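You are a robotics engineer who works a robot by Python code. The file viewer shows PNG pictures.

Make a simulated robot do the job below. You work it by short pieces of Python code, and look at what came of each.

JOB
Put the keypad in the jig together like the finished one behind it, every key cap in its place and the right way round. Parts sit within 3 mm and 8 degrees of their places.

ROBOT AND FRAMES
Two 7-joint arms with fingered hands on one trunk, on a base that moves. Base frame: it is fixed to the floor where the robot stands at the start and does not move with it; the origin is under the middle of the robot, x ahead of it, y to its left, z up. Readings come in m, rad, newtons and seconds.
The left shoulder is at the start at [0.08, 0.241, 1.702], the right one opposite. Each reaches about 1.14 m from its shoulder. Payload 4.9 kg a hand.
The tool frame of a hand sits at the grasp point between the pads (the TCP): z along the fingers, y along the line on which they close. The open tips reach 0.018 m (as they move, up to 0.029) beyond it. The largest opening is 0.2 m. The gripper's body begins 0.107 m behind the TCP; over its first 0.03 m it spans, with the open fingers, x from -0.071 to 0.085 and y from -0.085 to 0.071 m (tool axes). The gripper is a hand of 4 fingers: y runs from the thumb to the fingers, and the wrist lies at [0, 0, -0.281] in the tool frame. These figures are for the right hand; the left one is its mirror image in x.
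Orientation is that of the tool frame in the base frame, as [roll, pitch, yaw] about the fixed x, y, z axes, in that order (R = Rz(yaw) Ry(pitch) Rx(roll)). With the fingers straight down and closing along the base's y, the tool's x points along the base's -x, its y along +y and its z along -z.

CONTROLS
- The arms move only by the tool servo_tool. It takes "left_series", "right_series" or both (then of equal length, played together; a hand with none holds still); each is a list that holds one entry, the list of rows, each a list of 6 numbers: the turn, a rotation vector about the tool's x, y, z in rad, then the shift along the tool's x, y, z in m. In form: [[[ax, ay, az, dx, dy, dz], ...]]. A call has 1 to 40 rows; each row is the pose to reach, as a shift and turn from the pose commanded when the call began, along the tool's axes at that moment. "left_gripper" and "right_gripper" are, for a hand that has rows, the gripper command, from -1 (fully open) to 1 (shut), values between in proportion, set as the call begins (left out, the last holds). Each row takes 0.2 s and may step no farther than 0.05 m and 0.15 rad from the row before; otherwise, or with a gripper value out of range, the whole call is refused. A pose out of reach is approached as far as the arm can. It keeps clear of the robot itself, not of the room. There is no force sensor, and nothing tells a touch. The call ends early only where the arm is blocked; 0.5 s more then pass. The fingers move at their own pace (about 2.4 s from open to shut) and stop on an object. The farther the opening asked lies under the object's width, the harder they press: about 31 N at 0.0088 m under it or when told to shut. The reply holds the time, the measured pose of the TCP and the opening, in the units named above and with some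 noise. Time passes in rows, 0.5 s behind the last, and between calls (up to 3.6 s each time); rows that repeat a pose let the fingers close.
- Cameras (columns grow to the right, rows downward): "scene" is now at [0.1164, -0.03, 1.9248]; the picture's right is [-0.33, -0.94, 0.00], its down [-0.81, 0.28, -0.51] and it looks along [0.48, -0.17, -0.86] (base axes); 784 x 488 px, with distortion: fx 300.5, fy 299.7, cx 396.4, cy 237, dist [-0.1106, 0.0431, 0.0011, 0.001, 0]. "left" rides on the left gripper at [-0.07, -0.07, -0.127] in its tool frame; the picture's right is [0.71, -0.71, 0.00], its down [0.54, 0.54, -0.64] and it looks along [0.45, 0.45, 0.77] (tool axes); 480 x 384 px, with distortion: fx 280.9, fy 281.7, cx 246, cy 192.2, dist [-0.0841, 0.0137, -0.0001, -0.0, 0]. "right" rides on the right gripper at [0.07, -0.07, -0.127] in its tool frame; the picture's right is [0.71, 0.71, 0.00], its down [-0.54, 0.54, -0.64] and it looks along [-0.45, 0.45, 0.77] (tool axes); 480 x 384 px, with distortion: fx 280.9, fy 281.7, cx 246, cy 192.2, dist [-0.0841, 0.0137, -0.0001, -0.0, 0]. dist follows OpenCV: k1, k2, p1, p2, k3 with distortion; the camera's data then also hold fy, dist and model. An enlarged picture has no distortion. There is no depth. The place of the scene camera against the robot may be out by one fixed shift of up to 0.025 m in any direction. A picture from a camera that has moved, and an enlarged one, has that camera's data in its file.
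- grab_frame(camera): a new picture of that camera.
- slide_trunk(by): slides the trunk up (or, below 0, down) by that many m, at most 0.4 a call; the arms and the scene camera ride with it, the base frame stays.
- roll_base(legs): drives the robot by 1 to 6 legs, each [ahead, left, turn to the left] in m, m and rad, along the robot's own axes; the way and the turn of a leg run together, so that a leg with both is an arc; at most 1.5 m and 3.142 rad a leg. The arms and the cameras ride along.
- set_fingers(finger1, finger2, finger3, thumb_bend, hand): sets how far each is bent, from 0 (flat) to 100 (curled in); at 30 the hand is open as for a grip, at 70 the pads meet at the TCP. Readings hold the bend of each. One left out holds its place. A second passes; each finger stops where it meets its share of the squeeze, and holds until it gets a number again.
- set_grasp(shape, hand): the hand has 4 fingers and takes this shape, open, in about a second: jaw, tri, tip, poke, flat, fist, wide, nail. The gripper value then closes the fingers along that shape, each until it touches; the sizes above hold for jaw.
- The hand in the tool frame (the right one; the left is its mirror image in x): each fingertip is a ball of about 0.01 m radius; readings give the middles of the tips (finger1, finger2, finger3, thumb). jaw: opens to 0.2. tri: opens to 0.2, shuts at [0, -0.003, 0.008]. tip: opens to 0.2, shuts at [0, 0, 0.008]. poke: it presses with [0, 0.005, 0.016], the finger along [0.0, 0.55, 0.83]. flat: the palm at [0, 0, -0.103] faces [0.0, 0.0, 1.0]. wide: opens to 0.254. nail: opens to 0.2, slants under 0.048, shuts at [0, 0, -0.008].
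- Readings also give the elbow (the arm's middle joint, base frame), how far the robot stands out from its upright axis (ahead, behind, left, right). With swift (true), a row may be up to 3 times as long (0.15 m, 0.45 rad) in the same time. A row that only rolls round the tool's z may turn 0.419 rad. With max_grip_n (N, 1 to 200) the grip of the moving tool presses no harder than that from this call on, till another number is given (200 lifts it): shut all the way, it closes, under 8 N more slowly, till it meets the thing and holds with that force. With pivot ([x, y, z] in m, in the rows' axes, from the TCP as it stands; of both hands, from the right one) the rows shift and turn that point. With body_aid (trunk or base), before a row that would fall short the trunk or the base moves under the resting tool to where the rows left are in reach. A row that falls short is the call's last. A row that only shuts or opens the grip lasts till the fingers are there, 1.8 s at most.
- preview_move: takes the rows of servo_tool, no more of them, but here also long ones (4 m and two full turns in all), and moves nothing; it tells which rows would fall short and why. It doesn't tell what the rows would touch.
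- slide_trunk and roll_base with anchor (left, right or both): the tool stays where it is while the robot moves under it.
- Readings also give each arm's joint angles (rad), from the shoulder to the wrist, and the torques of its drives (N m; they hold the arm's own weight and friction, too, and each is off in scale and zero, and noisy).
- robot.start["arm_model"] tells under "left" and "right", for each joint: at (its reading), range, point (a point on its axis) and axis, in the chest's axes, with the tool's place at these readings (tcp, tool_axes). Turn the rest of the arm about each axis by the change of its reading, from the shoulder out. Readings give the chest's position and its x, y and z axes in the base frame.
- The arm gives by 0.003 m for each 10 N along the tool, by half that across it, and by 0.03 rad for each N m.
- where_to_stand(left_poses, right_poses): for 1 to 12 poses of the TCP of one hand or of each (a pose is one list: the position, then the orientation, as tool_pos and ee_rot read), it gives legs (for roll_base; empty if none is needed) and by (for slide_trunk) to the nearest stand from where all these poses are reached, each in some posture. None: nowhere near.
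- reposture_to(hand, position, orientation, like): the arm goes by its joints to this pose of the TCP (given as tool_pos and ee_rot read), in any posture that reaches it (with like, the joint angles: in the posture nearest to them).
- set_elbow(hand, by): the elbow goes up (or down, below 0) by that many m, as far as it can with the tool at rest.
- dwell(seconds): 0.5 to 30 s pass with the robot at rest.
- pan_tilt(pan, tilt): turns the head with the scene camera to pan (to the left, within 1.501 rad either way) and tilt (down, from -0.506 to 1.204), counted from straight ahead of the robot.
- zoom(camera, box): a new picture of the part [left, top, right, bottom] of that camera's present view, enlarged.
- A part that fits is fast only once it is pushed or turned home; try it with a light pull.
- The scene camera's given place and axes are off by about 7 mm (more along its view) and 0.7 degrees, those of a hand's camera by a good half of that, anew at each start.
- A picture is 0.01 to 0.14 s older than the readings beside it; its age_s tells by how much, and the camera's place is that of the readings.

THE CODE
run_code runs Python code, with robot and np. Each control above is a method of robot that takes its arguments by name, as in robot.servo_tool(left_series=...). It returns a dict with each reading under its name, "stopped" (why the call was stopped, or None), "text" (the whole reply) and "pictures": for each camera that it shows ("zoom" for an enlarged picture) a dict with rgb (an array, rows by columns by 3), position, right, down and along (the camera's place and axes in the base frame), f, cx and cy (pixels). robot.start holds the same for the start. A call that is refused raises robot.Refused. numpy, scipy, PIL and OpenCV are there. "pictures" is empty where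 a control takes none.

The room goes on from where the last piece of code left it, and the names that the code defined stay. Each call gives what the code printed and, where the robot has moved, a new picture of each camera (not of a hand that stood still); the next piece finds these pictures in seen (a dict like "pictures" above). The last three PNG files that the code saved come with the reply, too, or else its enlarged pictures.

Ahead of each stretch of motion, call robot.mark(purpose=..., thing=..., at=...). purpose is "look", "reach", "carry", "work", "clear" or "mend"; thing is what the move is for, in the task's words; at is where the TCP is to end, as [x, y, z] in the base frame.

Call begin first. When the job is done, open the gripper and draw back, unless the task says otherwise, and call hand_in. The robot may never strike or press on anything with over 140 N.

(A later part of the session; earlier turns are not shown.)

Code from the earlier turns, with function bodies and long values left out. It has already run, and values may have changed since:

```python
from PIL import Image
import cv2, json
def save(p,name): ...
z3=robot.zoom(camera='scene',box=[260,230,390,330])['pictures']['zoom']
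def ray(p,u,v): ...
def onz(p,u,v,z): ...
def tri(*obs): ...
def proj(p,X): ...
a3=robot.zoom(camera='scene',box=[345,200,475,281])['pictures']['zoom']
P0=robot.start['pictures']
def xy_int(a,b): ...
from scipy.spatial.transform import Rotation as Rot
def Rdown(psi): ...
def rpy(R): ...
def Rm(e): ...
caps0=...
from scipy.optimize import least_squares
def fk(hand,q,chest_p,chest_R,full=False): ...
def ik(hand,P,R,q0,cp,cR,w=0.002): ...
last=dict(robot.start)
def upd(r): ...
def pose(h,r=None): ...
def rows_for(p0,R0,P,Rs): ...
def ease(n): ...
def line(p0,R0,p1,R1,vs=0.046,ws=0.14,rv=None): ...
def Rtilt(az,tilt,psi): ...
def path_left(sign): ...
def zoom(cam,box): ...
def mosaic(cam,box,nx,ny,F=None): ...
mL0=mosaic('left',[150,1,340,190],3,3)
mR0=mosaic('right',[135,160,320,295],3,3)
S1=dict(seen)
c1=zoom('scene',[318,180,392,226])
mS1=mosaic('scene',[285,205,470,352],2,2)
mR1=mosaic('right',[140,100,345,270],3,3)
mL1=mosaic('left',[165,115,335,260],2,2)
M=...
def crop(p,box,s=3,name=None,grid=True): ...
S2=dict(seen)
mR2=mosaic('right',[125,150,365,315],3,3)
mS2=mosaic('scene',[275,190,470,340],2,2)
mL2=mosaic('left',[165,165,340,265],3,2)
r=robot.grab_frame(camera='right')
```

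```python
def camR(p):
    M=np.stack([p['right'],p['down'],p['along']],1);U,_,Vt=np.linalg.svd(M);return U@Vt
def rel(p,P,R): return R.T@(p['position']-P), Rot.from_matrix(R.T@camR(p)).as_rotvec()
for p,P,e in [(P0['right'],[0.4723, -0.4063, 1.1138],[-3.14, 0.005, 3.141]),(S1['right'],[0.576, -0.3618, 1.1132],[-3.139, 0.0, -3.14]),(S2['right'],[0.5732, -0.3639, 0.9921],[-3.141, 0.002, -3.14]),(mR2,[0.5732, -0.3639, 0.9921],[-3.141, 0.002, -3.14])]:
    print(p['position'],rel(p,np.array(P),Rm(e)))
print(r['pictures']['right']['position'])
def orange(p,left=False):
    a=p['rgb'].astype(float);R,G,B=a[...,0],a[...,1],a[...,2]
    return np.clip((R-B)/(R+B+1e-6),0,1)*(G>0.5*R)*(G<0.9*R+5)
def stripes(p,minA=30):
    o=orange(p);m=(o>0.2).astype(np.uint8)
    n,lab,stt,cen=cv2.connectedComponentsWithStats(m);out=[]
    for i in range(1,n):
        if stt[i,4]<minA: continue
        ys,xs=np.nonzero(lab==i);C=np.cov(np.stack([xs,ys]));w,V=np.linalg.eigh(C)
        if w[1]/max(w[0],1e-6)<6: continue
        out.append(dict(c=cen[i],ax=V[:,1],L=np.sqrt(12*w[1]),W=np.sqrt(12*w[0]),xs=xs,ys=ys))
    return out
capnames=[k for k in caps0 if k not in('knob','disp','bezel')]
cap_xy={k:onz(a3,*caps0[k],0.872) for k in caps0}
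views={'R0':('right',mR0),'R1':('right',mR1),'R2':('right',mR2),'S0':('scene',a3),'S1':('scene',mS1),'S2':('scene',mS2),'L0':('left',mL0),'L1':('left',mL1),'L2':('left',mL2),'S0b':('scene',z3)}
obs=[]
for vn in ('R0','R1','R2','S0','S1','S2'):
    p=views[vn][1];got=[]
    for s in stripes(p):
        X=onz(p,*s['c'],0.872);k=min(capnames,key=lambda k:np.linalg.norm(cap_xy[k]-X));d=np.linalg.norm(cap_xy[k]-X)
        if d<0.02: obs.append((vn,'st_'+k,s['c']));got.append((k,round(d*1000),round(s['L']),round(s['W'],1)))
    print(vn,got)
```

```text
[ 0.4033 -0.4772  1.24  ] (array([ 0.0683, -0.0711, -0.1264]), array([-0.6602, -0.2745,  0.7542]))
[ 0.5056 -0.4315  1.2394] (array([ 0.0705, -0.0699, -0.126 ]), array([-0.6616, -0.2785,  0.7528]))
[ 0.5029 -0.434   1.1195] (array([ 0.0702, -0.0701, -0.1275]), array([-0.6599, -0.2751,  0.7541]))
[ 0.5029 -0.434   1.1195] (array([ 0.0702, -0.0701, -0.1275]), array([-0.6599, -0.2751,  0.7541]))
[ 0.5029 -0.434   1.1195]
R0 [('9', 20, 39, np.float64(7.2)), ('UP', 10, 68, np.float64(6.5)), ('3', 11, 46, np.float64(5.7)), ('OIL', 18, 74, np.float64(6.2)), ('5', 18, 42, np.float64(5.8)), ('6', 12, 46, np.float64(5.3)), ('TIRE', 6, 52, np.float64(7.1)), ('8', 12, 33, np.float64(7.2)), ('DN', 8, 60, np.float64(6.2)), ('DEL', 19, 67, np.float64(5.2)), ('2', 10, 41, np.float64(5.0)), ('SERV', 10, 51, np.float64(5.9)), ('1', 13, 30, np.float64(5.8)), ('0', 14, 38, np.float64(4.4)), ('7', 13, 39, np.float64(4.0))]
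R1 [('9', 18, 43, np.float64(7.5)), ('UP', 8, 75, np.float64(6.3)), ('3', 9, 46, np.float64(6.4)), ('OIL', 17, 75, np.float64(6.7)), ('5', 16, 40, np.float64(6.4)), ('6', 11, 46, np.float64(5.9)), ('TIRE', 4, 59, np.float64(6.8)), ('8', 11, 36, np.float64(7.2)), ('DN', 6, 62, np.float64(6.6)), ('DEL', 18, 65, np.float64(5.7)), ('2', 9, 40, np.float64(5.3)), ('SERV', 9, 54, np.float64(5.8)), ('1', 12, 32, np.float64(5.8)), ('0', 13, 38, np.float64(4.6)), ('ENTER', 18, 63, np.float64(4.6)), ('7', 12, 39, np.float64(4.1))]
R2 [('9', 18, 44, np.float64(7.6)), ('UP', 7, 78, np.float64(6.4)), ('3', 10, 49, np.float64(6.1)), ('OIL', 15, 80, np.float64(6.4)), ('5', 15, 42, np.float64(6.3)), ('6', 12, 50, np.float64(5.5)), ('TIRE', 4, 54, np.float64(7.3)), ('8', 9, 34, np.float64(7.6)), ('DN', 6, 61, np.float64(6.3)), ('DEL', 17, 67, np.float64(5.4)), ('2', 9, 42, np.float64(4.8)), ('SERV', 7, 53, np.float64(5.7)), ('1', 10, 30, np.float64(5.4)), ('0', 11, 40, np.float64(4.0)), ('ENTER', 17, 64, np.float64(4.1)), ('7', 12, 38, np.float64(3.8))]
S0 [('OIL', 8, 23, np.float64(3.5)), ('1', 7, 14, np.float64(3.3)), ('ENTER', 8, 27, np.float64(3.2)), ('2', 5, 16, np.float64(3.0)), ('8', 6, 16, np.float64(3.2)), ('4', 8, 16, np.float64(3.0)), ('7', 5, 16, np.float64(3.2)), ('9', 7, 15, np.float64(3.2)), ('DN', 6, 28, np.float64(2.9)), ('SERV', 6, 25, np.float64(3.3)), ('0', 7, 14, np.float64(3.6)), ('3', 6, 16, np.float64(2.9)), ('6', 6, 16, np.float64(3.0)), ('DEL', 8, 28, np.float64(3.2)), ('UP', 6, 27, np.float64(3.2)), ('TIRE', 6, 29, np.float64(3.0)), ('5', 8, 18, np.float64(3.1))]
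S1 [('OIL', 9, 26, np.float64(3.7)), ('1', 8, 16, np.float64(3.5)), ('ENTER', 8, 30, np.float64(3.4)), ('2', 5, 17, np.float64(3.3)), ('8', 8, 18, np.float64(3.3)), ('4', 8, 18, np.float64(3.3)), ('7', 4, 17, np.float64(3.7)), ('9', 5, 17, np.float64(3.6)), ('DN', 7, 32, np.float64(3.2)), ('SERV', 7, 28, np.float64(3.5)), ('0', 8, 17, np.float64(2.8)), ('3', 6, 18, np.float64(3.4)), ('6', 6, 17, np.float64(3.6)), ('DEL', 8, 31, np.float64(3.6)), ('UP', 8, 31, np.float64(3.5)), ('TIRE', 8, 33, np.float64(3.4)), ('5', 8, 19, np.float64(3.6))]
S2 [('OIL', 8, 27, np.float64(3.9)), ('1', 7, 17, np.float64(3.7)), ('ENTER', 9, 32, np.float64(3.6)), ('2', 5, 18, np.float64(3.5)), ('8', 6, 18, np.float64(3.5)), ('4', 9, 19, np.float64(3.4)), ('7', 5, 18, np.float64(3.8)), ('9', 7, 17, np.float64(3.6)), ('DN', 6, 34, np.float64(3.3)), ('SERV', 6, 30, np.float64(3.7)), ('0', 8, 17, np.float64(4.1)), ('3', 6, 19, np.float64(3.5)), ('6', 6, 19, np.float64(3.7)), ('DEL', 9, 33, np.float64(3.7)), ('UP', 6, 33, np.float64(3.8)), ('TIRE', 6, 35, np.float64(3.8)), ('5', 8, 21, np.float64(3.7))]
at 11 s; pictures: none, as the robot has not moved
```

```python
man={
'R0':{'T_bl':(882.5,974),'J_br':(1175.5,915.5),'shaft':(1405,983)},
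'R1':{'T_bl':(861,1068.5),'J_br':(1148.5,1004.5)},
'R2':{'T_bl':(867.5,981.5),'J_br':(1168,929.5)},
'S1':{'T_bl':(554,258.5),'T_br':(973,71),'T_fr':(1208,402),'T_fl':(756.5,636),'J_br':(526,398.5),'J_bl':(159,570),'J_fl':(281,896),'J_fr':(674.5,692),'shaft':(482.5,476)},
'S2':{'T_bl':(572,249.5),'T_br':(1020.5,56),'T_fr':(1274.5,398.5),'T_fl':(788.5,644.5),'J_br':(541.5,395.5),'J_bl':(142,575.5),'J_fl':(269,922.5),'J_fr':(699,704),'shaft':(492,472)},
'L0':{'J_bl':(112.5,756),'J_fl':(657,1069.5),'J_fr':(1153,531.5),'shaft':(594,343)},
'L1':{'J_fl':(430,15.5),'J_bl':(834,221),'J_fr':(119,291.5),'T_fl':(81,341.5),'T_bl':(530,478),'shaft':(458.5,412)},
'L2':{'J_fl':(616.5,107),'J_bl':(1249,332.5),'J_fr':(131,408),'T_fl':(75,460.5),'T_bl':(767,601.5),'shaft':(659,572)},
}
slots=['1','2','3','4','5','UP','6','7','8','9','0','DN','OIL','TIRE','SERV','DEL','ENTER']
stemS2=[(257,676),(313,650),(367,625),(420,600),(472,575),(534,545),(279,733),(335,706),(390,680),(444,654),(498,629),(561,598),(314,788),(384,753),(453,719),(521,686),(587,653)]
stemL0=[(444,875),(497,803),(553,727),(612,647),(677,563),(760,449),(537,931),(591,863),(649,792),(710,715),(776,633),(862,529),(636,974),(707,888),(783,801),(867,707),(957,603)]
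stemL2=[(880,401),(799,432),(726,462),(657,487),(593,512),(522,537),(773,372),(695,405),(623,436),(556,464),(495,490),(426,517),(645,346),(553,391),(468,430),(392,466),(323,496)]
for n,a,b,c in zip(slots,stemS2,stemL0,stemL2):
    man['S2']['sm_'+n]=a;man['L0']['sm_'+n]=b;man['L2']['sm_'+n]=c
obsA=list(obs)+[(vn,k,np.array(v,float)) for vn,d in man.items() for k,v in d.items()]
CAL={'right':np.zeros(6),'left':np.zeros(6),'scene':np.zeros(6)}
def corr(p,cam,cal=None):
    c=(cal or CAL)[cam];R=camR(p);R2=R@Rot.from_rotvec(c[:3]).as_matrix()
    q=dict(p);q['position']=p['position']+R@c[3:6];q['right'],q['down'],q['along']=R2.T;return q
def BA(obsA,views,sig=None,verbose=True):
    names=sorted({o[1] for o in obsA if sum(1 for x in obsA if x[1]==o[1])>1});ob=[o for o in obsA if o[1] in names]
    X0=np.array([tri(*[(corr(views[v][1],views[v][0]),*uv) for v,k,uv in ob if k==n])[0] for n in names])
    idx={n:i for i,n in enumerate(names)};vn=sorted({o[0] for o in ob})
    G={v:([idx[o[1]] for o in ob if o[0]==v],np.array([o[2] for o in ob if o[0]==v]),np.array([o[3] if len(o)>3 else 0.7 for o in ob if o[0]==v])) for v in vn}
    def f(x,det=False):
        cal={'right':x[:6],'left':x[6:12],'scene':x[12:18]};X=x[18:].reshape(-1,3);res={}
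        for v in vn:
            res[v]=(proj(corr(views[v][1],views[v][0],cal),X[G[v][0]])-G[v][1])
        if det: return res
        pr=np.r_[x[:3]/0.007,x[3:6]/0.004,x[6:9]/0.007,x[9:12]/0.004,x[12:15]/0.012,x[15:18]/0.015]
        return np.r_[np.concatenate([(res[v]/G[v][2][:,None]).ravel() for v in vn]),pr]
    s=least_squares(f,np.r_[CAL['right'],CAL['left'],CAL['scene'],X0.ravel()],loss='soft_l1',x_scale='jac')
    x=s.x;res=f(x,True)
    C=np.linalg.inv(s.jac.T@s.jac);sd=np.sqrt(np.diag(C))
    if verbose:
        for v in vn: print(v,len(res[v]),'mean',res[v].mean(0).round(2),'rms',np.sqrt((res[v]**2).mean()).round(2))
        print('cal',x[:18].reshape(3,6),'\nsd',sd[:18].reshape(3,6))
    return {'right':x[:6],'left':x[6:12],'scene':x[12:18]},dict(zip(names,x[18:].reshape(-1,3)))
cal,PT=BA(obsA,views)
for k,v in PT.items(): print(k,v)
```

```text
L0 21 mean [-0.03 -0.06] rms 0.72
L1 6 mean [-1.19  2.58] rms 2.08
L2 23 mean [ 0.21 -0.24] rms 0.63
R0 18 mean [0.21 0.23] rms 0.45
R1 18 mean [-0.23 -0.88] rms 0.86
R2 18 mean [0.04 0.25] rms 0.57
S0 17 mean [ 0.36 -0.65] rms 0.66
S1 26 mean [-0.34  0.66] rms 0.75
S2 43 mean [ 0.04 -0.13] rms 0.61
cal [[ 0.0132  0.011  -0.0092 -0.0078  0.004  -0.0017]
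 [ 0.0037  0.0148 -0.0165 -0.0024 -0.0025 -0.0009]
 [ 0.0104 -0.0025 -0.0232  0.0087  0.0022  0.0105]] 
sd [[0.0005 0.0006 0.0008 0.0011 0.0023 0.0027]
 [0.002  0.0018 0.0013 0.0009 0.0029 0.0022]
 [0.0012 0.001  0.0011 0.0011 0.0017 0.0035]]
J_bl [0.7036 0.2409 0.857 ]
J_br [0.7465 0.0112 0.8576]
J_fl [0.5005 0.2034 0.8576]
J_fr [ 0.5428 -0.0256  0.8586]
T_bl [ 0.8386 -0.0291  0.8569]
T_br [ 0.8986 -0.3389  0.8539]
T_fl [ 0.5599 -0.0798  0.8586]
T_fr [ 0.621  -0.3922  0.8489]
shaft [0.69   0.0469 0.8898]
sm_0 [0.6035 0.063  0.887 ]
sm_1 [0.6155 0.1846 0.8864]
sm_2 [0.6208 0.1553 0.8864]
sm_3 [0.6263 0.1265 0.8868]
sm_4 [0.6313 0.098  0.8867]
sm_5 [0.6361 0.0695 0.8872]
sm_6 [0.5821 0.1782 0.8867]
sm_7 [0.5876 0.1493 0.8867]
sm_8 [0.5928 0.1206 0.8869]
sm_9 [0.5982 0.0918 0.8869]
sm_DEL [0.5698 0.0584 0.8873]
sm_DN [0.6093 0.0288 0.8868]
sm_ENTER [0.5762 0.0226 0.8869]
sm_OIL [0.5495 0.167  0.8868]
sm_SERV [0.5635 0.0943 0.8869]
sm_TIRE [0.5573 0.1302 0.8867]
sm_UP [0.6426 0.0349 0.8867]
st_0 [ 0.7665 -0.0841  0.871 ]
st_1 [ 0.8339 -0.1642  0.8705]
st_2 [ 0.7953 -0.1935  0.8707]
st_3 [ 0.7154 -0.2412  0.8707]
st_4 [ 0.7455 -0.3152  0.8702]
st_5 [ 0.6151 -0.1347  0.8718]
st_6 [ 0.7004 -0.2018  0.871 ]
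st_7 [ 0.8156 -0.0787  0.8707]
st_8 [ 0.7691 -0.2516  0.8705]
st_9 [ 0.7325 -0.2858  0.8702]
st_DEL [ 0.7127 -0.1413  0.8712]
st_DN [ 0.7522 -0.2104  0.8707]
st_ENTER [ 0.8245 -0.12    0.8707]
st_OIL [ 0.7936 -0.3065  0.8703]
st_SERV [ 0.7643 -0.1253  0.8709]
st_TIRE [ 0.6429 -0.1269  0.8714]
st_UP [ 0.6443 -0.1801  0.8714]
at 11 s; pictures: none, as the robot has not moved
```

```python
CAL.update(cal)
from scipy.ndimage import map_coordinates,gaussian_filter
def frustum(a,b,a2,b2,h,z0=0):
    # local x = label right, y = label up ; a along x
    return np.array([[-a/2,-b/2,z0],[a/2,-b/2,z0],[a/2,b/2,z0],[-a/2,b/2,z0],[-a2/2,-b2/2,z0+h],[a2/2,-b2/2,z0+h],[a2/2,b2/2,z0+h],[-a2/2,b2/2,z0+h]])
FF=[(3,2,1,0),(4,5,6,7),(0,1,5,4),(1,2,6,5),(2,3,7,6),(3,0,4,7)]
def vis_edges(V,o,sil_only=False,thr=0.06):
    cnt={}
    for f in FF:
        n=np.cross(V[f[1]]-V[f[0]],V[f[2]]-V[f[1]]);n/=np.linalg.norm(n);d=o-V[list(f)].mean(0)
        if n@d/np.linalg.norm(d)>0:
            for i in range(4):
                e=tuple(sorted((f[i],f[(i+1)%4])));cnt[e]=cnt.get(e,0)+1
    return [e for e,c in cnt.items() if (c==1 or not sil_only)],cnt
def prep(p):
    if 'fl' not in p: p['fl']=np.stack([gaussian_filter(p['rgb'][...,c].astype(np.float32),0.7) for c in range(3)],0)
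    return p['fl']
def edge_search(p,A,B,rng,n=5,trim=0.15,minG=1.5):
    # A,B pixel ends; returns list of (t, point, normal, strength)
    fl=prep(p);d=B-A;L=np.linalg.norm(d)
    if L<6: return []
    d=d/L;nn=np.array([-d[1],d[0]]);out=[];ss=np.arange(-rng-1,rng+1.01,0.5)
    ts=np.linspace(trim,1-trim,n+1)
    for i in range(n):
        tt=np.linspace(ts[i],ts[i+1],max(3,min(15,int(L*(ts[i+1]-ts[i])))))
        pts=A[None,None]+tt[:,None,None]*L*d+ss[None,:,None]*nn
        if pts.min()<0 or pts[...,0].max()>fl.shape[2]-1 or pts[...,1].max()>fl.shape[1]-1: continue
        pr=np.stack([map_coordinates(fl[c],[pts[...,1],pts[...,0]],order=1).mean(0) for c in range(3)])
        g=np.linalg.norm(pr[:,2:]-pr[:,:-2],axis=0);s=ss[1:-1]
        w=g*np.exp(-0.5*(s/(rng*0.8))**2);loc=[j for j in range(1,len(g)-1) if g[j]>=g[j-1] and g[j]>=g[j+1] and g[j]>minG]
        if not loc: continue
        j=max(loc,key=lambda j:np.sqrt(g[j])*np.exp(-0.5*(s[j]/(rng*0.6))**2))
        den=g[j-1]-2*g[j]+g[j+1];off=0.5*(g[j-1]-g[j+1])/den*0.5 if den<0 else 0
        t=tt.mean();out.append((t,A+t*L*d+(s[j]+off)*nn,nn,g[j]))
    return out
def edgefit(model,x0,pics,rngs=(8,5,3,2),prior=None,n=5,mask=None,extra=None):
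    # model(x,p)-> (V, edges) ; edges list chosen per picture
    x=np.array(x0,float)
    for rng in rngs:
        M=[]
        for pi,p in enumerate(pics):
            V,E=model(x,p);uv=proj(p,V);r_=rng*p.get('rs',1)
            for e in E:
                for t,pt,nn,g in edge_search(p,uv[e[0]],uv[e[1]],r_,n):
                    if mask is not None and not mask(p,pt): continue
                    M.append((pi,e[0],e[1],t,pt[0],pt[1],nn[0],nn[1],min(1,np.sqrt(g/10))))
        M=np.array(M)
        def f(x):
            res=[]
            for pi,p in enumerate(pics):
                m=M[M[:,0]==pi]
                if not len(m): continue
                uv=proj(p,model(x,None)[0]);a=uv[m[:,1].astype(int)];b=uv[m[:,2].astype(int)]
                d=b-a;d/=np.linalg.norm(d,axis=1)[:,None];nn=np.stack([-d[:,1],d[:,0]],1)
                res.append(((m[:,4:6]-a)*nn).sum(1)*m[:,8]/p.get('rs',1))
            if prior is not None: res.append((x-np.array(x0))/np.array(prior))
            if extra is not None: res.append(extra(x))
            return np.concatenate(res)
        s=least_squares(f,x,loss='soft_l1',f_scale=0.7,x_scale='jac');x=s.x
    return x,np.sqrt(np.mean(s.fun[:len(M)]**2)),M
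def Rz(a): return Rot.from_euler('z',a).as_matrix()
def draw(p,V,E,im=None,col=(255,0,0),s=1,off=(0,0)):
    im=p['rgb'].copy() if im is None else im;uv=(proj(p,V)-np.array(off)+0.5)*s-0.5
    for e in E: cv2.line(im,tuple((uv[e[0]]*16).astype(int)),tuple((uv[e[1]]*16).astype(int)),col,1,cv2.LINE_AA,4)
    return im
# stripe direction
pR={v:corr(views[v][1],views[v][0]) for v in views}
def stripe3(p,z):
    out=[]
    for s in stripes(p):
        o=np.array(p['position']);xy=np.stack([(s['xs']-p['cx'])/p['f'],(s['ys']-p['cy'])/p['f'],np.ones(len(s['xs']))],1)@camR(p).T
        X=o+xy*((z-o[2])/xy[:,2:3]);w=1/np.abs(xy[:,2])**3;c=(X*w[:,None]).sum(0)/w.sum();w_,V=np.linalg.eigh(np.cov(X[:,:2].T))
        out.append((c,np.arctan2(V[1,1],V[0,1]),np.sqrt(12*w_[1]),np.sqrt(12*w_[0])))
    return out
capS={'7':(651,245),'ENTER':(732,227),'1':(801,185),'2':(851,219),'0':(704,313),'SERV':(771,293),'DN':(905,269),'8':(971,234),'OIL':(1045,186),'4':(1081,251),'9':(1027,277),'3':(970,307),'6':(912,349),'DEL':(820,373),'UP':(927,442),'TIRE':(832,465),'5':(862,524)}
CAP={}
SS=stripe3(pR['R2'],0.871)
for k in capnames:
    c=onz(pR['S2'],*capS[k],0.871);s=min(SS,key=lambda s:np.linalg.norm(s[0]-c))
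    if k=='4': s=min(stripe3(pR['S2'],0.871),key=lambda s:np.linalg.norm(s[0]-c))
    th=s[1];up=np.array([-np.sin(th),np.cos(th),0])
    if up@(c-s[0])<0: th+=np.pi;up=-up
    th=(th+np.pi)%(2*np.pi)-np.pi
    CAP[k]=np.r_[(s[0]+up*0.006)[:2],th];print(k,c,np.degrees(th).round(1),round(up@(c-s[0])*1000,1),round(s[2]*1000,1),round(s[3]*1000,1))
```

```text
7 [ 0.8184 -0.0734  0.871 ] -43.0 6.5 11.7 2.3
ENTER [ 0.8162 -0.1226  0.871 ] 113.3 7.8 20.2 2.2
1 [ 0.833  -0.1707  0.871 ] -171.7 5.8 12.2 2.0
2 [ 0.8002 -0.192   0.871 ] -75.8 5.6 12.0 2.1
0 [ 0.7636 -0.0907  0.871 ] 162.5 7.1 12.0 2.1
SERV [ 0.7649 -0.1315  0.871 ] -164.1 6.0 20.2 2.1
DN [ 0.7569 -0.2114  0.871 ] -103.4 5.0 20.5 1.9
8 [ 0.7684 -0.2568  0.871 ] -162.3 4.3 12.3 2.0
OIL [ 0.7876 -0.3114  0.871 ] 153.0 6.1 20.6 2.1
4 [ 0.7373 -0.3149  0.871 ] 93.7 7.7 11.8 2.3
9 [ 0.7299 -0.2779  0.871 ] 2.3 8.6 12.4 2.0
3 [ 0.7207 -0.239   0.871 ] -73.6 6.0 12.3 2.0
6 [ 0.7042 -0.1978  0.871 ] -56.7 5.5 12.3 2.0
DEL [ 0.7052 -0.1428  0.871 ] 104.5 7.8 20.4 2.0
UP [ 0.6451 -0.1864  0.871 ] -168.6 6.8 20.6 1.9
TIRE [ 0.6476 -0.1318  0.871 ] -133.6 7.3 20.2 1.9
5 [ 0.6088 -0.1365  0.871 ] 105.1 7.0 12.2 1.8
at 11 s; pictures: none, as the robot has not moved
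```

```python
ZT=0.857
def wide(k): return len(k)>1
def mk(x,p):
    V=frustum(*x[3:8],z0=0)@Rz(x[2]).T+np.array([x[0],x[1],x[8]])
    return V,(vis_edges(V,p['position'])[0] if p is not None else None)
im=mR2['rgb'].copy();FIT={}
for k in capnames:
    d=[0.030,0.020,0.027,0.017,0.014] if wide(k) else [0.020,0.020,0.017,0.017,0.014]
    x,rms,M=edgefit(mk,np.r_[CAP[k],d,ZT],[pR['R2'],pR['R1'],pR['S2']],rngs=(5,3,2,2),prior=[.002,.002,.05,.001,.001,.001,.001,.001,.001])
    FIT[k]=x;print(k,x[:2],np.degrees(x[2]).round(1),(x[3:]*1000).round(1),round(rms,2))
    draw(pR['R2'],*mk(x,pR['R2']),im)
Image.fromarray(im).save('ov.png')
```

```text
7 [ 0.8194 -0.0744] -42.6 [ 19.1  20.5  17.5  16.2  14.4 856.7] 0.82
ENTER [ 0.8181 -0.1228] 112.6 [ 29.5  18.4  28.7  19.   13.6 856.9] 0.71
1 [ 0.835  -0.1708] -172.5 [ 18.4  19.   19.5  16.7  14.  855.7] 0.78
2 [ 0.8015 -0.192 ] -76.0 [ 19.6  17.7  17.2  18.8  14.4 856. ] 0.72
0 [ 0.7648 -0.0904] 164.5 [ 18.8  17.9  19.   17.6  13.7 856.7] 0.74
SERV [ 0.7662 -0.1317] -164.7 [ 29.6  18.2  29.4  17.6  13.8 857. ] 0.78
DN [ 0.7587 -0.2119] -104.9 [ 29.9  19.3  29.2  18.   13.5 857.1] 0.84
8 [ 0.7712 -0.2583] -163.2 [ 19.7  18.3  19.   16.8  13.6 856.3] 0.76
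OIL [ 0.7908 -0.3126] 153.4 [ 30.1  18.8  28.8  18.3  13.8 856.5] 0.87
4 [ 0.7397 -0.3159] 93.0 [ 18.8  21.8  17.4  17.7  13.  857.2] 0.76
9 [ 0.7322 -0.2795] 2.6 [ 19.6  19.6  17.6  17.2  14.4 856.2] 0.76
3 [ 0.7218 -0.2393] -74.4 [ 18.3  19.7  17.3  18.6  14.  856.3] 0.6
6 [ 0.7059 -0.198 ] -57.1 [ 18.3  20.2  17.4  18.5  13.9 856.6] 0.66
DEL [ 0.7061 -0.1428] 103.6 [ 29.4  19.   28.8  18.3  14.  857.1] 0.75
UP [ 0.6456 -0.1867] -169.0 [ 29.8  18.4  29.6  17.5  13.9 857.4] 0.81
TIRE [ 0.6476 -0.1313] -134.6 [ 30.1  17.8  29.1  18.1  13.2 857.9] 0.76
5 [ 0.609  -0.1365] 105.4 [ 19.5  20.8  17.3  16.4  14.7 857.4] 0.81
at 11 s; pictures: ov.png
```

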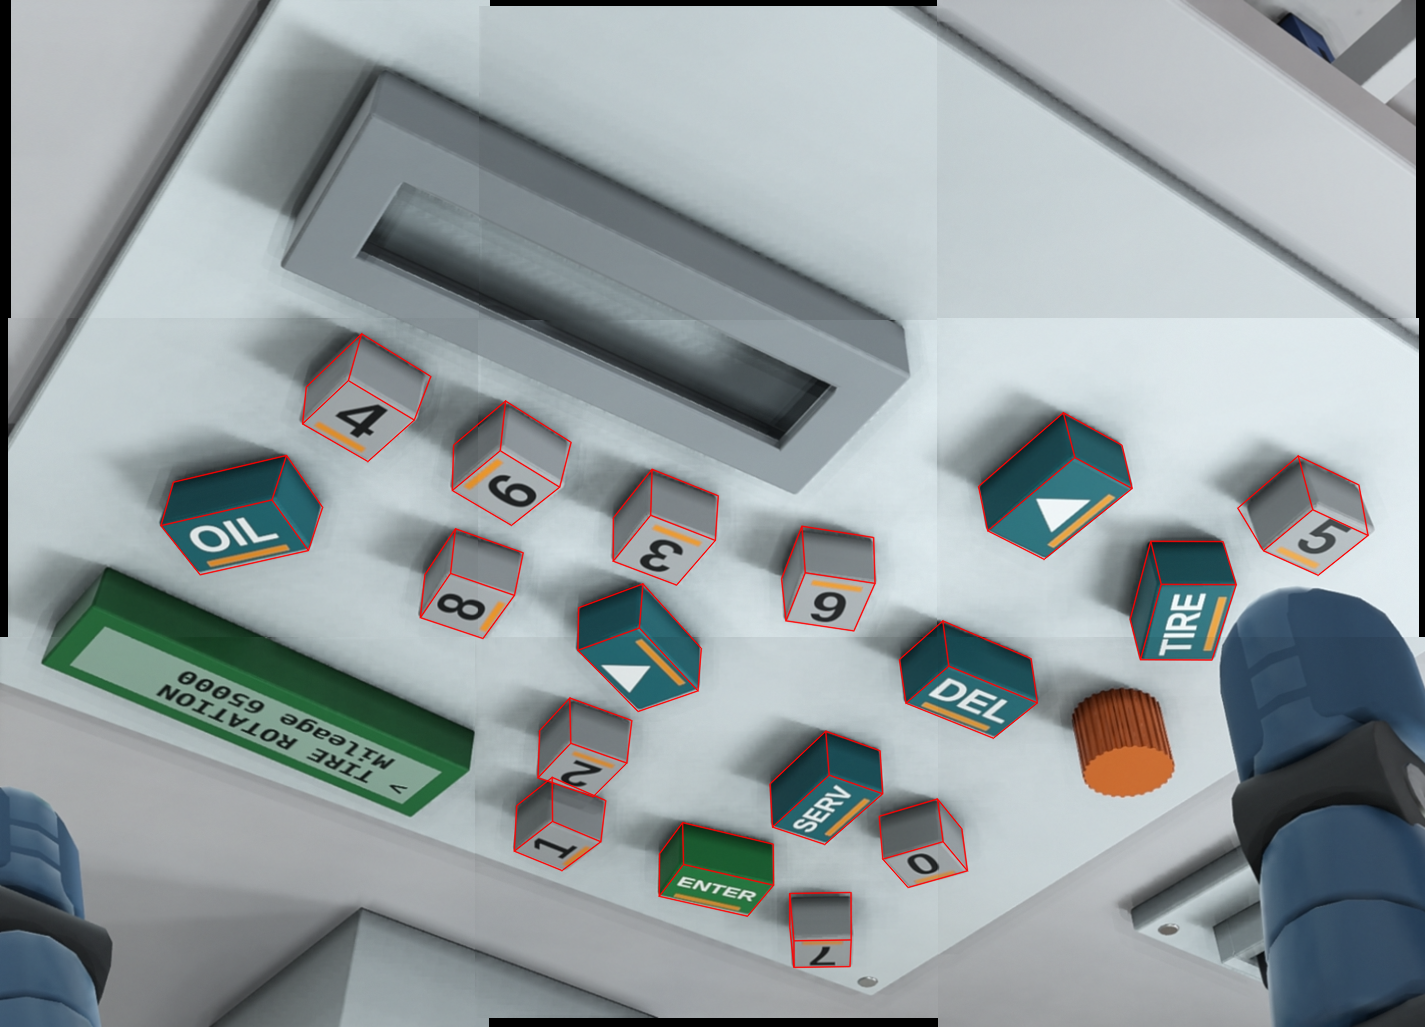

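```python
# stem grid fit
G0=np.array([PT['sm_'+n] for n in slots]);c=G0.mean(0)
u=np.mean([G0[i+4]-G0[i] for i in (0,6,12)],0);u[2]=0;u/=np.linalg.norm(u);TH=np.arctan2(u[1],u[0]);print('jig angle',np.degrees(TH))
loc=(G0-PT['sm_6'])@Rz(TH)*1000
for n,l in zip(slots,loc): print(n,l.round(1))
def mk2(x,p):
    V=frustum(x[3],x[3],x[3],x[3],x[4])@Rz(x[2]).T+np.array([x[0],x[1],x[5]])
    return V,(vis_edges(V,p['position'])[0] if p is not None else None)
im=mL2['rgb'].copy()
for n in ['OIL','6','1','TIRE','7']:
    x,rms,M=edgefit(mk2,np.r_[PT['sm_'+n][:2],TH,0.008,0.007,0.880],[pR['L2'],pR['L0'],pR['S2']],rngs=(4,3,2,2),prior=[.002,.002,.02,.001,.002,.002],n=3)
    print(n,x[:2],(x[3:]*1000).round(1),rms);draw(pR['L2'],*mk2(x,pR['L2']),im)
    x,rms,M=edgefit(mk2,np.r_[PT['sm_'+n][:2],TH,0.014,0.002,0.878],[pR['L2'],pR['L0']],rngs=(4,3,2,2),prior=[.002,.002,.02,.001,.002,.002],n=3)
    print('   plinth',x[:2],(x[3:]*1000).round(1),rms);draw(pR['L2'],*mk2(x,pR['L2']),im,col=(255,255,0))
crop({'rgb':im},(480,270,1110,600),2,'ov.png')
crop(mL2,(580,280,840,420),5,'ov2.png');
```

```text
jig angle -79.6070119881202
1 [-0.2 34.  -0.3]
2 [29.5 33.9 -0.3]
3 [58.9 34.1  0.1]
4 [87.8 33.9 -0. ]
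5 [116.7  33.5   0.5]
UP [151.8  33.6  -0. ]
6 [0. 0. 0.]
7 [29.4  0.2 -0.1]
8 [58.6  0.1  0.2]
9 [87.9  0.2  0.2]
0 [117.2   0.2   0.2]
DN [151.9  -0.2   0.1]
OIL [  5.1 -34.1   0.1]
TIRE [ 42.7 -33.1  -0. ]
SERV [ 79.2 -33.4   0.2]
DEL [115.6 -33.7   0.6]
ENTER [152.  -33.9   0.2]
OIL [0.5493 0.1674] [  7.    7.1 879.3] 0.9404464868322097
   plinth [0.5491 0.1674] [ 14.4   1.8 878. ] 0.710322678922699
6 [0.5816 0.1788] [  7.    7.1 879.2] 0.8813724961888476
   plinth [0.5819 0.1783] [ 14.1   1.7 879.3] 0.5763531213784554
1 [0.6149 0.1849] [  6.9   7.5 879.1] 0.731886722226127
   plinth [0.6147 0.1851] [ 14.5   0.1 879.6] 0.6290600606759209
TIRE [0.556  0.1312] [  7.1   6.9 879.6] 0.904096133839005
   plinth [0.5566 0.13  ] [ 13.3   0.1 879.1] 0.4710304438712046
7 [0.5869 0.15  ] [  7.    7.  879.4] 0.8485237286171795
   plinth [0.5873 0.1491] [ 13.6   0.1 879.1] 0.5778691765166295
at 11 s; pictures: ov.png, ov2.png
```

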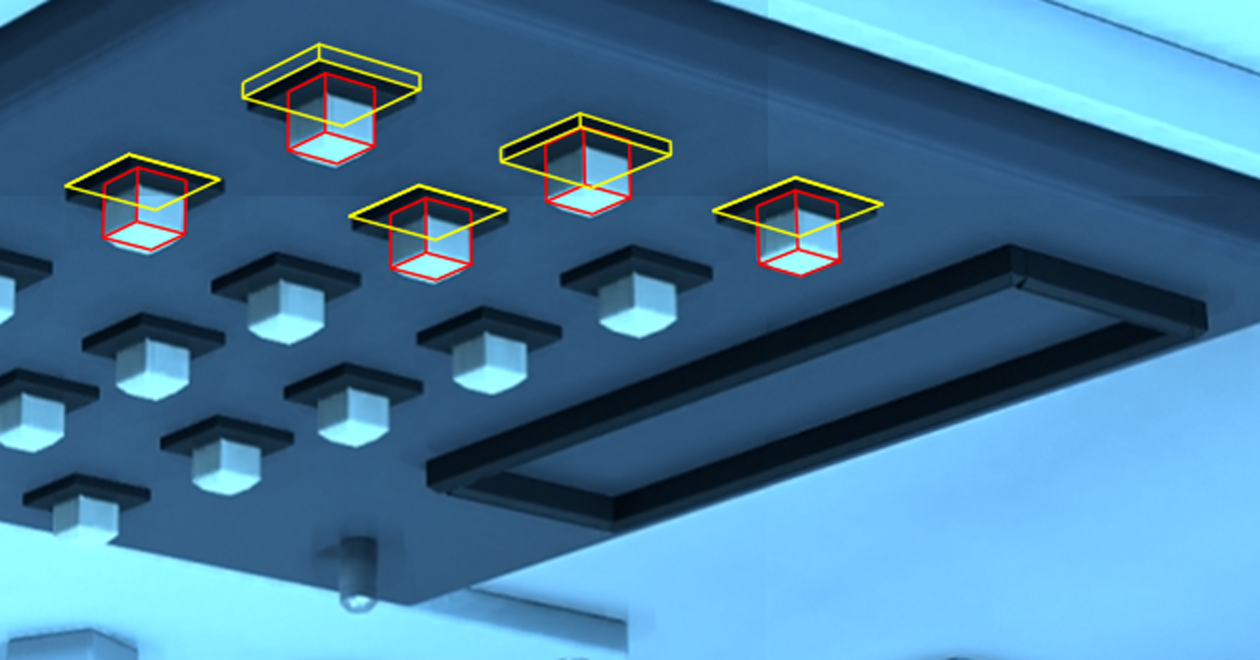

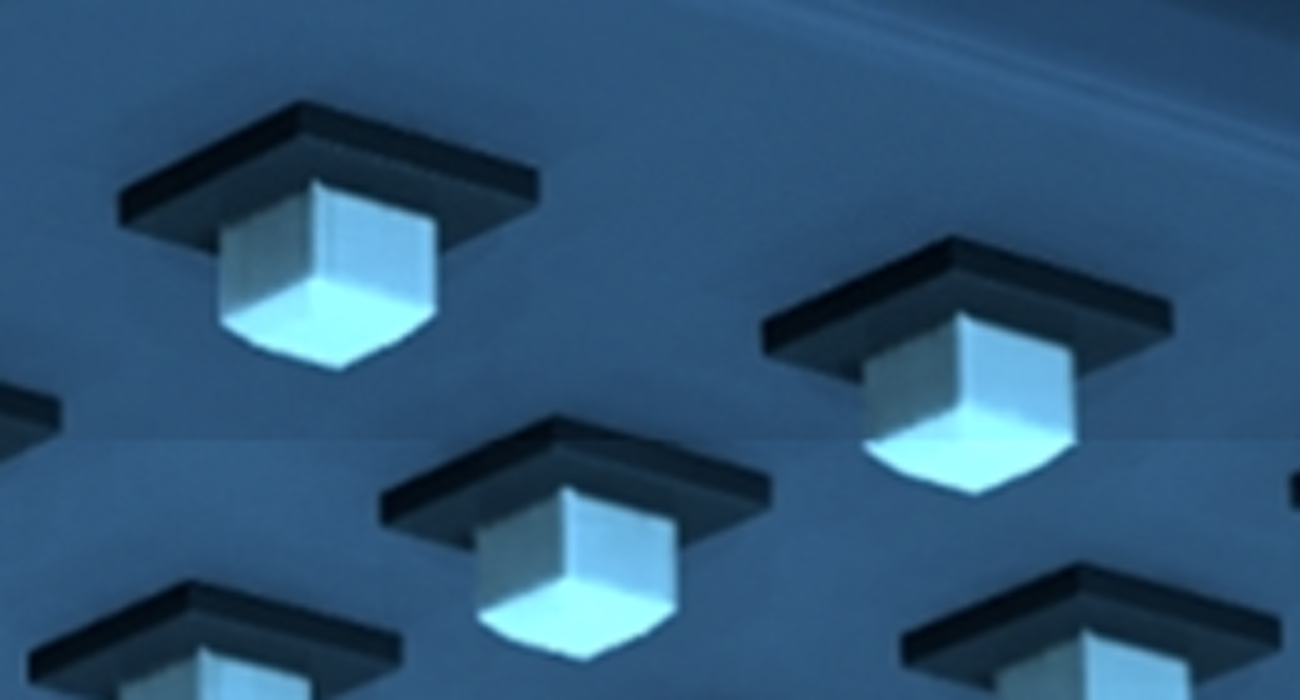

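```python
f1=zoom('right',[310,235,400,345]);f2=zoom('right',[0,0,130,150]);f3=zoom('scene',[440,195,500,270])
Pn,Rn=np.array([0.5732,-0.3639,0.9921]),Rm([-3.141,0.002,-3.14])
s2=np.sqrt(.5)
CAMT={'right':np.array([0.07,-0.07,-0.127]),'left':np.array([-0.07,-0.07,-0.127])}
RC={'right':Rot.from_rotvec(np.mean([[-0.6602,-0.2745,0.7542],[-0.6616,-0.2785,0.7528],[-0.6599,-0.2751,0.7541]],0)).as_matrix()}
al=np.array([-0.07,0.07,0.127-0.009]);al=al/np.linalg.norm(al);print(al,RC['right'])
a=np.radians(40);al=np.array([-np.sin(a)*s2,np.sin(a)*s2,np.cos(a)]);rt=np.array([s2,s2,0]);RC['right']=np.stack([rt,np.cross(al,rt),al],1);print(RC['right'])
def toolpose(p):
    R=camR(p)@RC['right'].T;return p['position']-R@CAMT['right'],R
print(toolpose(f1))
def balls(p,cam,P,R,tips,r=0.01,im=None):
    q=corr(p,cam);im=p['rgb'].copy() if im is None else im
    for t in tips:
        c=P+R@np.array(t);d=c-q['position'];d/=np.linalg.norm(d);e1=np.cross(d,[0,0,1]);e1/=np.linalg.norm(e1);e2=np.cross(d,e1)
        if d@q['along']<0.2: continue
        an=np.linspace(0,2*np.pi,40);uv=proj(q,c+r*(np.cos(an)[:,None]*e1+np.sin(an)[:,None]*e2))
        if np.abs(uv).max()<1e4: cv2.polylines(im,[(uv*16).astype(np.int32)],True,(255,0,0),1,cv2.LINE_AA,4)
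    return im
P,R=toolpose(f1)
tips=last['right_fingertips']
Image.fromarray(np.hstack([balls(f1,'right',P,R,tips),balls(f2,'right',P,R,tips)])).save('ov.png')
Image.fromarray(balls(f3,'scene',P,R,tips)).save('ov2.png')
```

```text
[-0.4545  0.4545  0.7661] [[ 0.7059 -0.5419 -0.4562]
 [ 0.7084  0.5414  0.4529]
 [ 0.0016 -0.6428  0.766 ]]
[[ 0.7071 -0.5417 -0.4545]
 [ 0.7071  0.5417  0.4545]
 [ 0.     -0.6428  0.766 ]]
(array([ 0.5732, -0.3643,  0.9925]), array([[-1.    ,  0.0003,  0.0021],
       [ 0.0003,  1.    , -0.0019],
       [-0.0021, -0.0019, -1.    ]]))
at 11 s; pictures: ov.png, ov2.png
```

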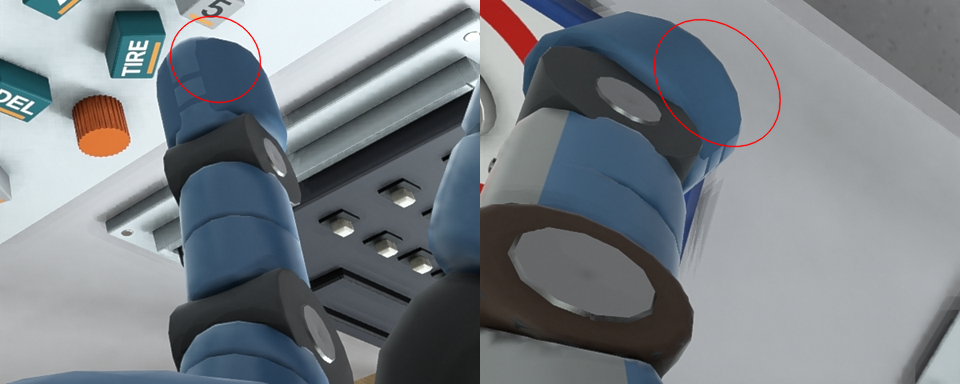

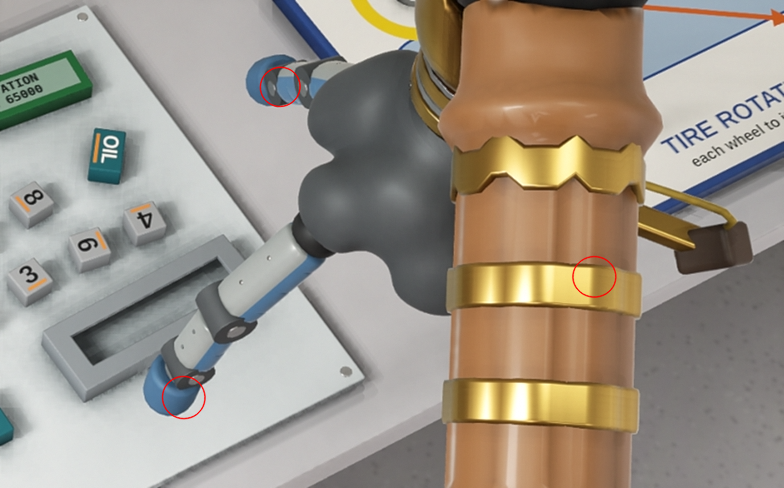

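```python
def mkb(x,p):
    V=frustum(x[3],x[4],x[3],x[4],x[5])@Rz(x[2]).T+np.array([x[0],x[1],x[6]])
    return V,(vis_edges(V,p['position'])[0] if p is not None else None)
def quad(ptsA,pa,ptsB,pb):
    X=np.array([tri((pa,*a),(pb,*b))[0] for a,b in zip(ptsA,ptsB)]);print(X,np.linalg.norm(X-np.roll(X,-1,0),axis=1),X.mean(0));return X
print('display top');Dq=quad([(42,663),(411,816),(470,769),(97,613)],pR['R2'],[(1014,90),(851,145),(868,180),(1030,122)],pR['S2'])
print('bezel top');Bq=quad([(282,265),(795,493),(909,378)],pR['R2'],[(1159,265),(982,358),(1023,417)],pR['S2'])
print('knob',tri((pR['R2'],1129,771),(pR['S2'],745.5,413),(pR['L2'],363,600)))
print('pocket');Kq=quad([(236,770),(450,424),(565,510),(344,834)],pR['L0'],[(205,575),(415,482),(441,538),(228,634)],pR['S2'])
print('pocket L2',[tri((pR['L0'],*a),(pR['L2'],*b)) for a,b in [((236,770),(1083,434)),((344,834),(989,409)),((565,510),(694,513)),((450,424),(787,534))]])
print('stand',tri((pR['S2'],485,177),(pR['L2'],959,600)),tri((pR['S2'],750,82),(pR['R2'],361,908)),tri((pR['S2'],485,177),(pR['L1'],657,485)))
pc1=corr(c1,'scene')
print('model top',tri((pc1,168,378),(pR['L1'],692,668)),tri((pc1,663,203),(pR['L1'],465,734)),tri((pc1,87,228),(pR['L1'],832,588)))
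im=mR2['rgb'].copy()
xd,rms,M=edgefit(mkb,[0.8445,-0.267,-1.39,0.1,0.028,0.014,0.857],[pR['R2'],pR['R1'],pR['S2']],rngs=(14,8,5,3,2,2),prior=[.005,.005,.1,.005,.005,.003,.001]);print(xd,rms);draw(pR['R2'],*mkb(xd,pR['R2']),im)
xb,rms,M=edgefit(mkb,[0.677,-0.298,-1.37,0.117,0.043,0.017,0.857],[pR['R2'],pR['R1'],pR['S1']],rngs=(14,8,5,3,2,2),prior=[.005,.005,.1,.005,.005,.003,.001]);print(xb,rms);draw(pR['R2'],*mkb(xb,pR['R2']),im)
Image.fromarray(im).save('ov.png')
```

```text
display top
[[ 0.8624 -0.3195  0.8715]
 [ 0.8537 -0.2092  0.8692]
 [ 0.8262 -0.2112  0.8678]
 [ 0.8363 -0.3203  0.8709]] [0.1106 0.0276 0.1096 0.0261] [ 0.8447 -0.2651  0.8698]
bezel top
[[ 0.7134 -0.3547  0.8725]
 [ 0.6853 -0.2336  0.8722]
 [ 0.6433 -0.2427  0.8718]] [0.1243 0.0429 0.1321] [ 0.6807 -0.277   0.8722]
knob (array([ 0.6914, -0.0947,  0.8749]), [0.0002809648646595665, 0.0002456124707823758, 0.00021472807762718985])
pocket
[[0.6796 0.2024 0.8852]
 [0.7002 0.0877 0.884 ]
 [0.6648 0.0818 0.8818]
 [0.6442 0.1964 0.8835]] [0.1165 0.036  0.1165 0.036 ] [0.6722 0.1421 0.8836]
pocket L2 [(array([0.6791, 0.2034, 0.8828]), [0.0001375396135582277, 0.00013753961355820275]), (array([0.6444, 0.1969, 0.8836]), [0.00024120644427832327, 0.00024120644427829064]), (array([0.6653, 0.0821, 0.8833]), [9.138944742128575e-05, 9.13894474214131e-05]), (array([0.7004, 0.0882, 0.8831]), [0.00046876572736375874, 0.00046876572736389476])]
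stand (array([0.9121, 0.0098, 0.8495]), [0.0001840579442740653, 0.00018405794427390503]) (array([ 0.9358, -0.1677,  0.8479]), [0.00029948773609448113, 0.00029948773609426456]) (array([0.9134, 0.01  , 0.8481]), [6.014526041209366e-05, 6.0145260411940934e-05])
model top (array([0.9265, 0.0196, 0.961 ]), [0.0015097115342895485, 0.0015097115342894995]) (array([ 0.9469, -0.176 ,  0.9678]), [0.0004901945107766965, 0.000490194510776659]) (array([1.0722, 0.0378, 0.8809]), [0.00039181136208994103, 0.0003918113620902521])
[ 0.8439 -0.2683 -1.3854  0.1018  0.0258  0.0141  0.8578] 1.0072551650314532
[ 0.6784 -0.2982 -1.3314  0.1232  0.0435  0.0172  0.8551] 0.8472166537771156
at 11 s; pictures: ov.png
```

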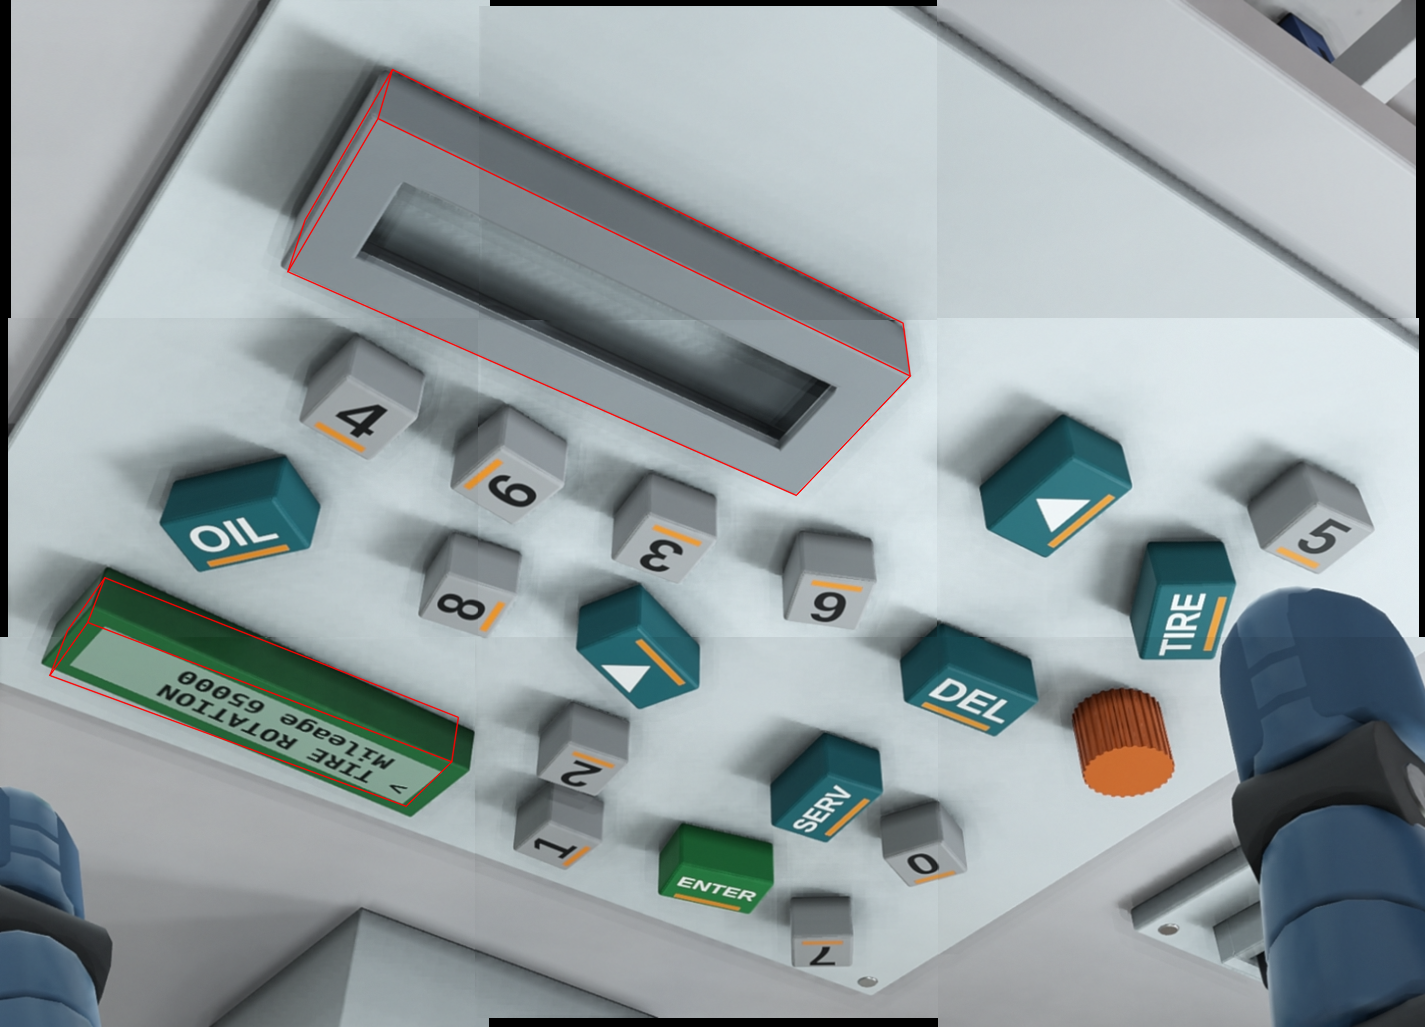

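```python
for k in capnames:
    d=(0.030 if wide(k) else 0.018)
    def mk3(x,p,d=d):
        V=frustum(d,0.018,d,0.018,0.014)@Rz(x[2]).T+np.array([x[0],x[1],x[3]])
        return V,(vis_edges(V,p['position'])[0] if p is not None else None)
    x,rms,M=edgefit(mk3,np.r_[FIT[k][:2],CAP[k][2],ZT],[pR['R2'],pR['R1'],pR['S2']],rngs=(4,3,2),prior=[.002,.002,.02,.001]);CAP[k]=x[:3]
BOX={k:(CAP[k][0],CAP[k][1],CAP[k][2],0.030 if wide(k) else 0.018,0.018,0.871) for k in capnames}
BOX['disp']=(0.8445,-0.265,np.radians(-85.6),0.110,0.028,0.870)
BOX['bezel']=(0.6784,-0.2982,-1.331,0.124,0.043,0.873)
BOX['knob']=(0.6914,-0.0947,0,0.022,0.022,0.875)
J0=PT['sm_6'].copy()
def J(a,b,z=0): return np.array([J0[0],J0[1],z])+Rz(TH)@np.array([a,b,0])
hq=np.array([onz(pR['S2'],*uv,0.879) for uv in [(172,570),(519,416),(655,680),(285,858)]]);print('housing',(hq-J0)@Rz(TH))
print('pocket',(Kq-J0)@Rz(TH),'shaft',(PT['shaft']-J0)@Rz(TH))
hc=hq.mean(0);BOX['housing']=(hc[0],hc[1],TH,0.200,0.168,0.879)
BOX['model']=(1.005,-0.070,np.radians(-83),0.205,0.165,0.97)
def rdist(pt,b):
    l=np.abs((np.array([pt[0]-b[0],pt[1]-b[1],0])@Rz(b[2]))[:2])-np.array(b[3:5])/2
    return np.linalg.norm(np.maximum(l,0))+min(l.max(),0)
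for k in capnames:
    x,y,th=CAP[k];up=np.array([-np.sin(th),np.cos(th)]);rt=np.array([np.cos(th),np.sin(th)]);c=np.array([x,y])
    s=f'{k:6s} ({x:.4f},{y:.4f}) up {((np.degrees(th)+90+180)%360-180):6.1f} pinch:'
    for sg,nm in((1,'B'),(-1,'F')):
        for o,b in BOX.items():
            dd=rdist(c+sg*up*0.023,b)
            if o!=k and dd<0.016: s+=f' {nm}-{o}:{dd*1000:.0f}'
    s+=' | splay:'
    for sg in(1,-1):
        for o,b in BOX.items():
            dd=rdist(c+sg*rt*0.143,b)
            if o!=k and dd<0.025 and b[5]>0.872: s+=f' {o}:{dd*1000:.0f}'
    print(s)
def ortho(p,z,x0=1.1,y0=0.4,W=1300,H=900,s=0.00075):
    jj,ii=np.meshgrid(np.arange(W),np.arange(H));X=np.stack([x0-ii*s,y0-jj*s,np.full(ii.shape,z)],-1).reshape(-1,3)
    uv=proj(p,X).reshape(H,W,2).astype(np.float32);return cv2.remap(p['rgb'],uv[...,0],uv[...,1],cv2.INTER_LINEAR)
wideS=corr(zoom('scene',[230,90,560,360]),'scene')
im=ortho(wideS,0.871)
def pix(q): return (int((0.4-q[1])/0.00075),int((1.1-q[0])/0.00075))
for k in capnames:
    x,y,th=CAP[k];up=np.array([-np.sin(th),np.cos(th)]);rt=np.array([np.cos(th),np.sin(th)]);c=np.array([x,y])
    for sg in(1,-1):
        cv2.circle(im,pix(c+sg*up*0.023),15,(0,0,255),1);cv2.circle(im,pix(c+sg*rt*0.143),16,(255,0,0),1);cv2.putText(im,k,pix(c+sg*rt*0.143+[-0.003,0.01]),0,0.4,(255,0,0),1)
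Image.fromarray(im).save('ov.png')
```

```text
housing [[-0.0215  0.1147 -0.0077]
 [ 0.1758  0.1135 -0.0077]
 [ 0.1773 -0.0605 -0.0077]
 [-0.0195 -0.0575 -0.0077]]
pocket [[-0.0062  0.1003 -0.0016]
 [ 0.1103  0.0998 -0.0027]
 [ 0.1098  0.0639 -0.0049]
 [-0.0067  0.0643 -0.0032]] shaft [0.1486 0.0824 0.003 ]
7      (0.8199,-0.0741) up   45.3 pinch: | splay: model:13 housing:-4
ENTER  (0.8182,-0.1227) up -155.1 pinch: B-SERV:15 | splay:
1      (0.8344,-0.1713) up  -84.3 pinch: F-ENTER:14 | splay: model:-20
2      (0.8017,-0.1917) up   13.5 pinch: B-1:6 F-DN:9 | splay:
0      (0.7646,-0.0902) up -105.9 pinch: B-SERV:12 | splay:
SERV   (0.7663,-0.1316) up  -74.3 pinch: F-0:11 | splay: model:21
DN     (0.7587,-0.2119) up  -13.1 pinch: | splay: bezel:12
8      (0.7713,-0.2583) up  -73.9 pinch: F-DN:8 | splay: bezel:22
OIL    (0.7910,-0.3124) up -116.5 pinch: | splay: bezel:-10
4      (0.7396,-0.3159) up -178.1 pinch: B-bezel:11 F-OIL:11 | splay:
9      (0.7322,-0.2794) up   92.7 pinch: B-3:10 F-4:5 | splay:
3      (0.7220,-0.2391) up   13.8 pinch: B-DN:9 F-bezel:12 | splay: knob:-5
6      (0.7061,-0.1980) up   31.8 pinch: | splay:
DEL    (0.7061,-0.1428) up -165.7 pinch: | splay: housing:17
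UP     (0.6458,-0.1865) up  -78.9 pinch: F-TIRE:16 | splay:
TIRE   (0.6477,-0.1314) up  -44.3 pinch: | splay:
5      (0.6087,-0.1360) up -162.9 pinch: F-TIRE:5 | splay: housing:-6 bezel:-1
at 11 s; pictures: ov.png
```

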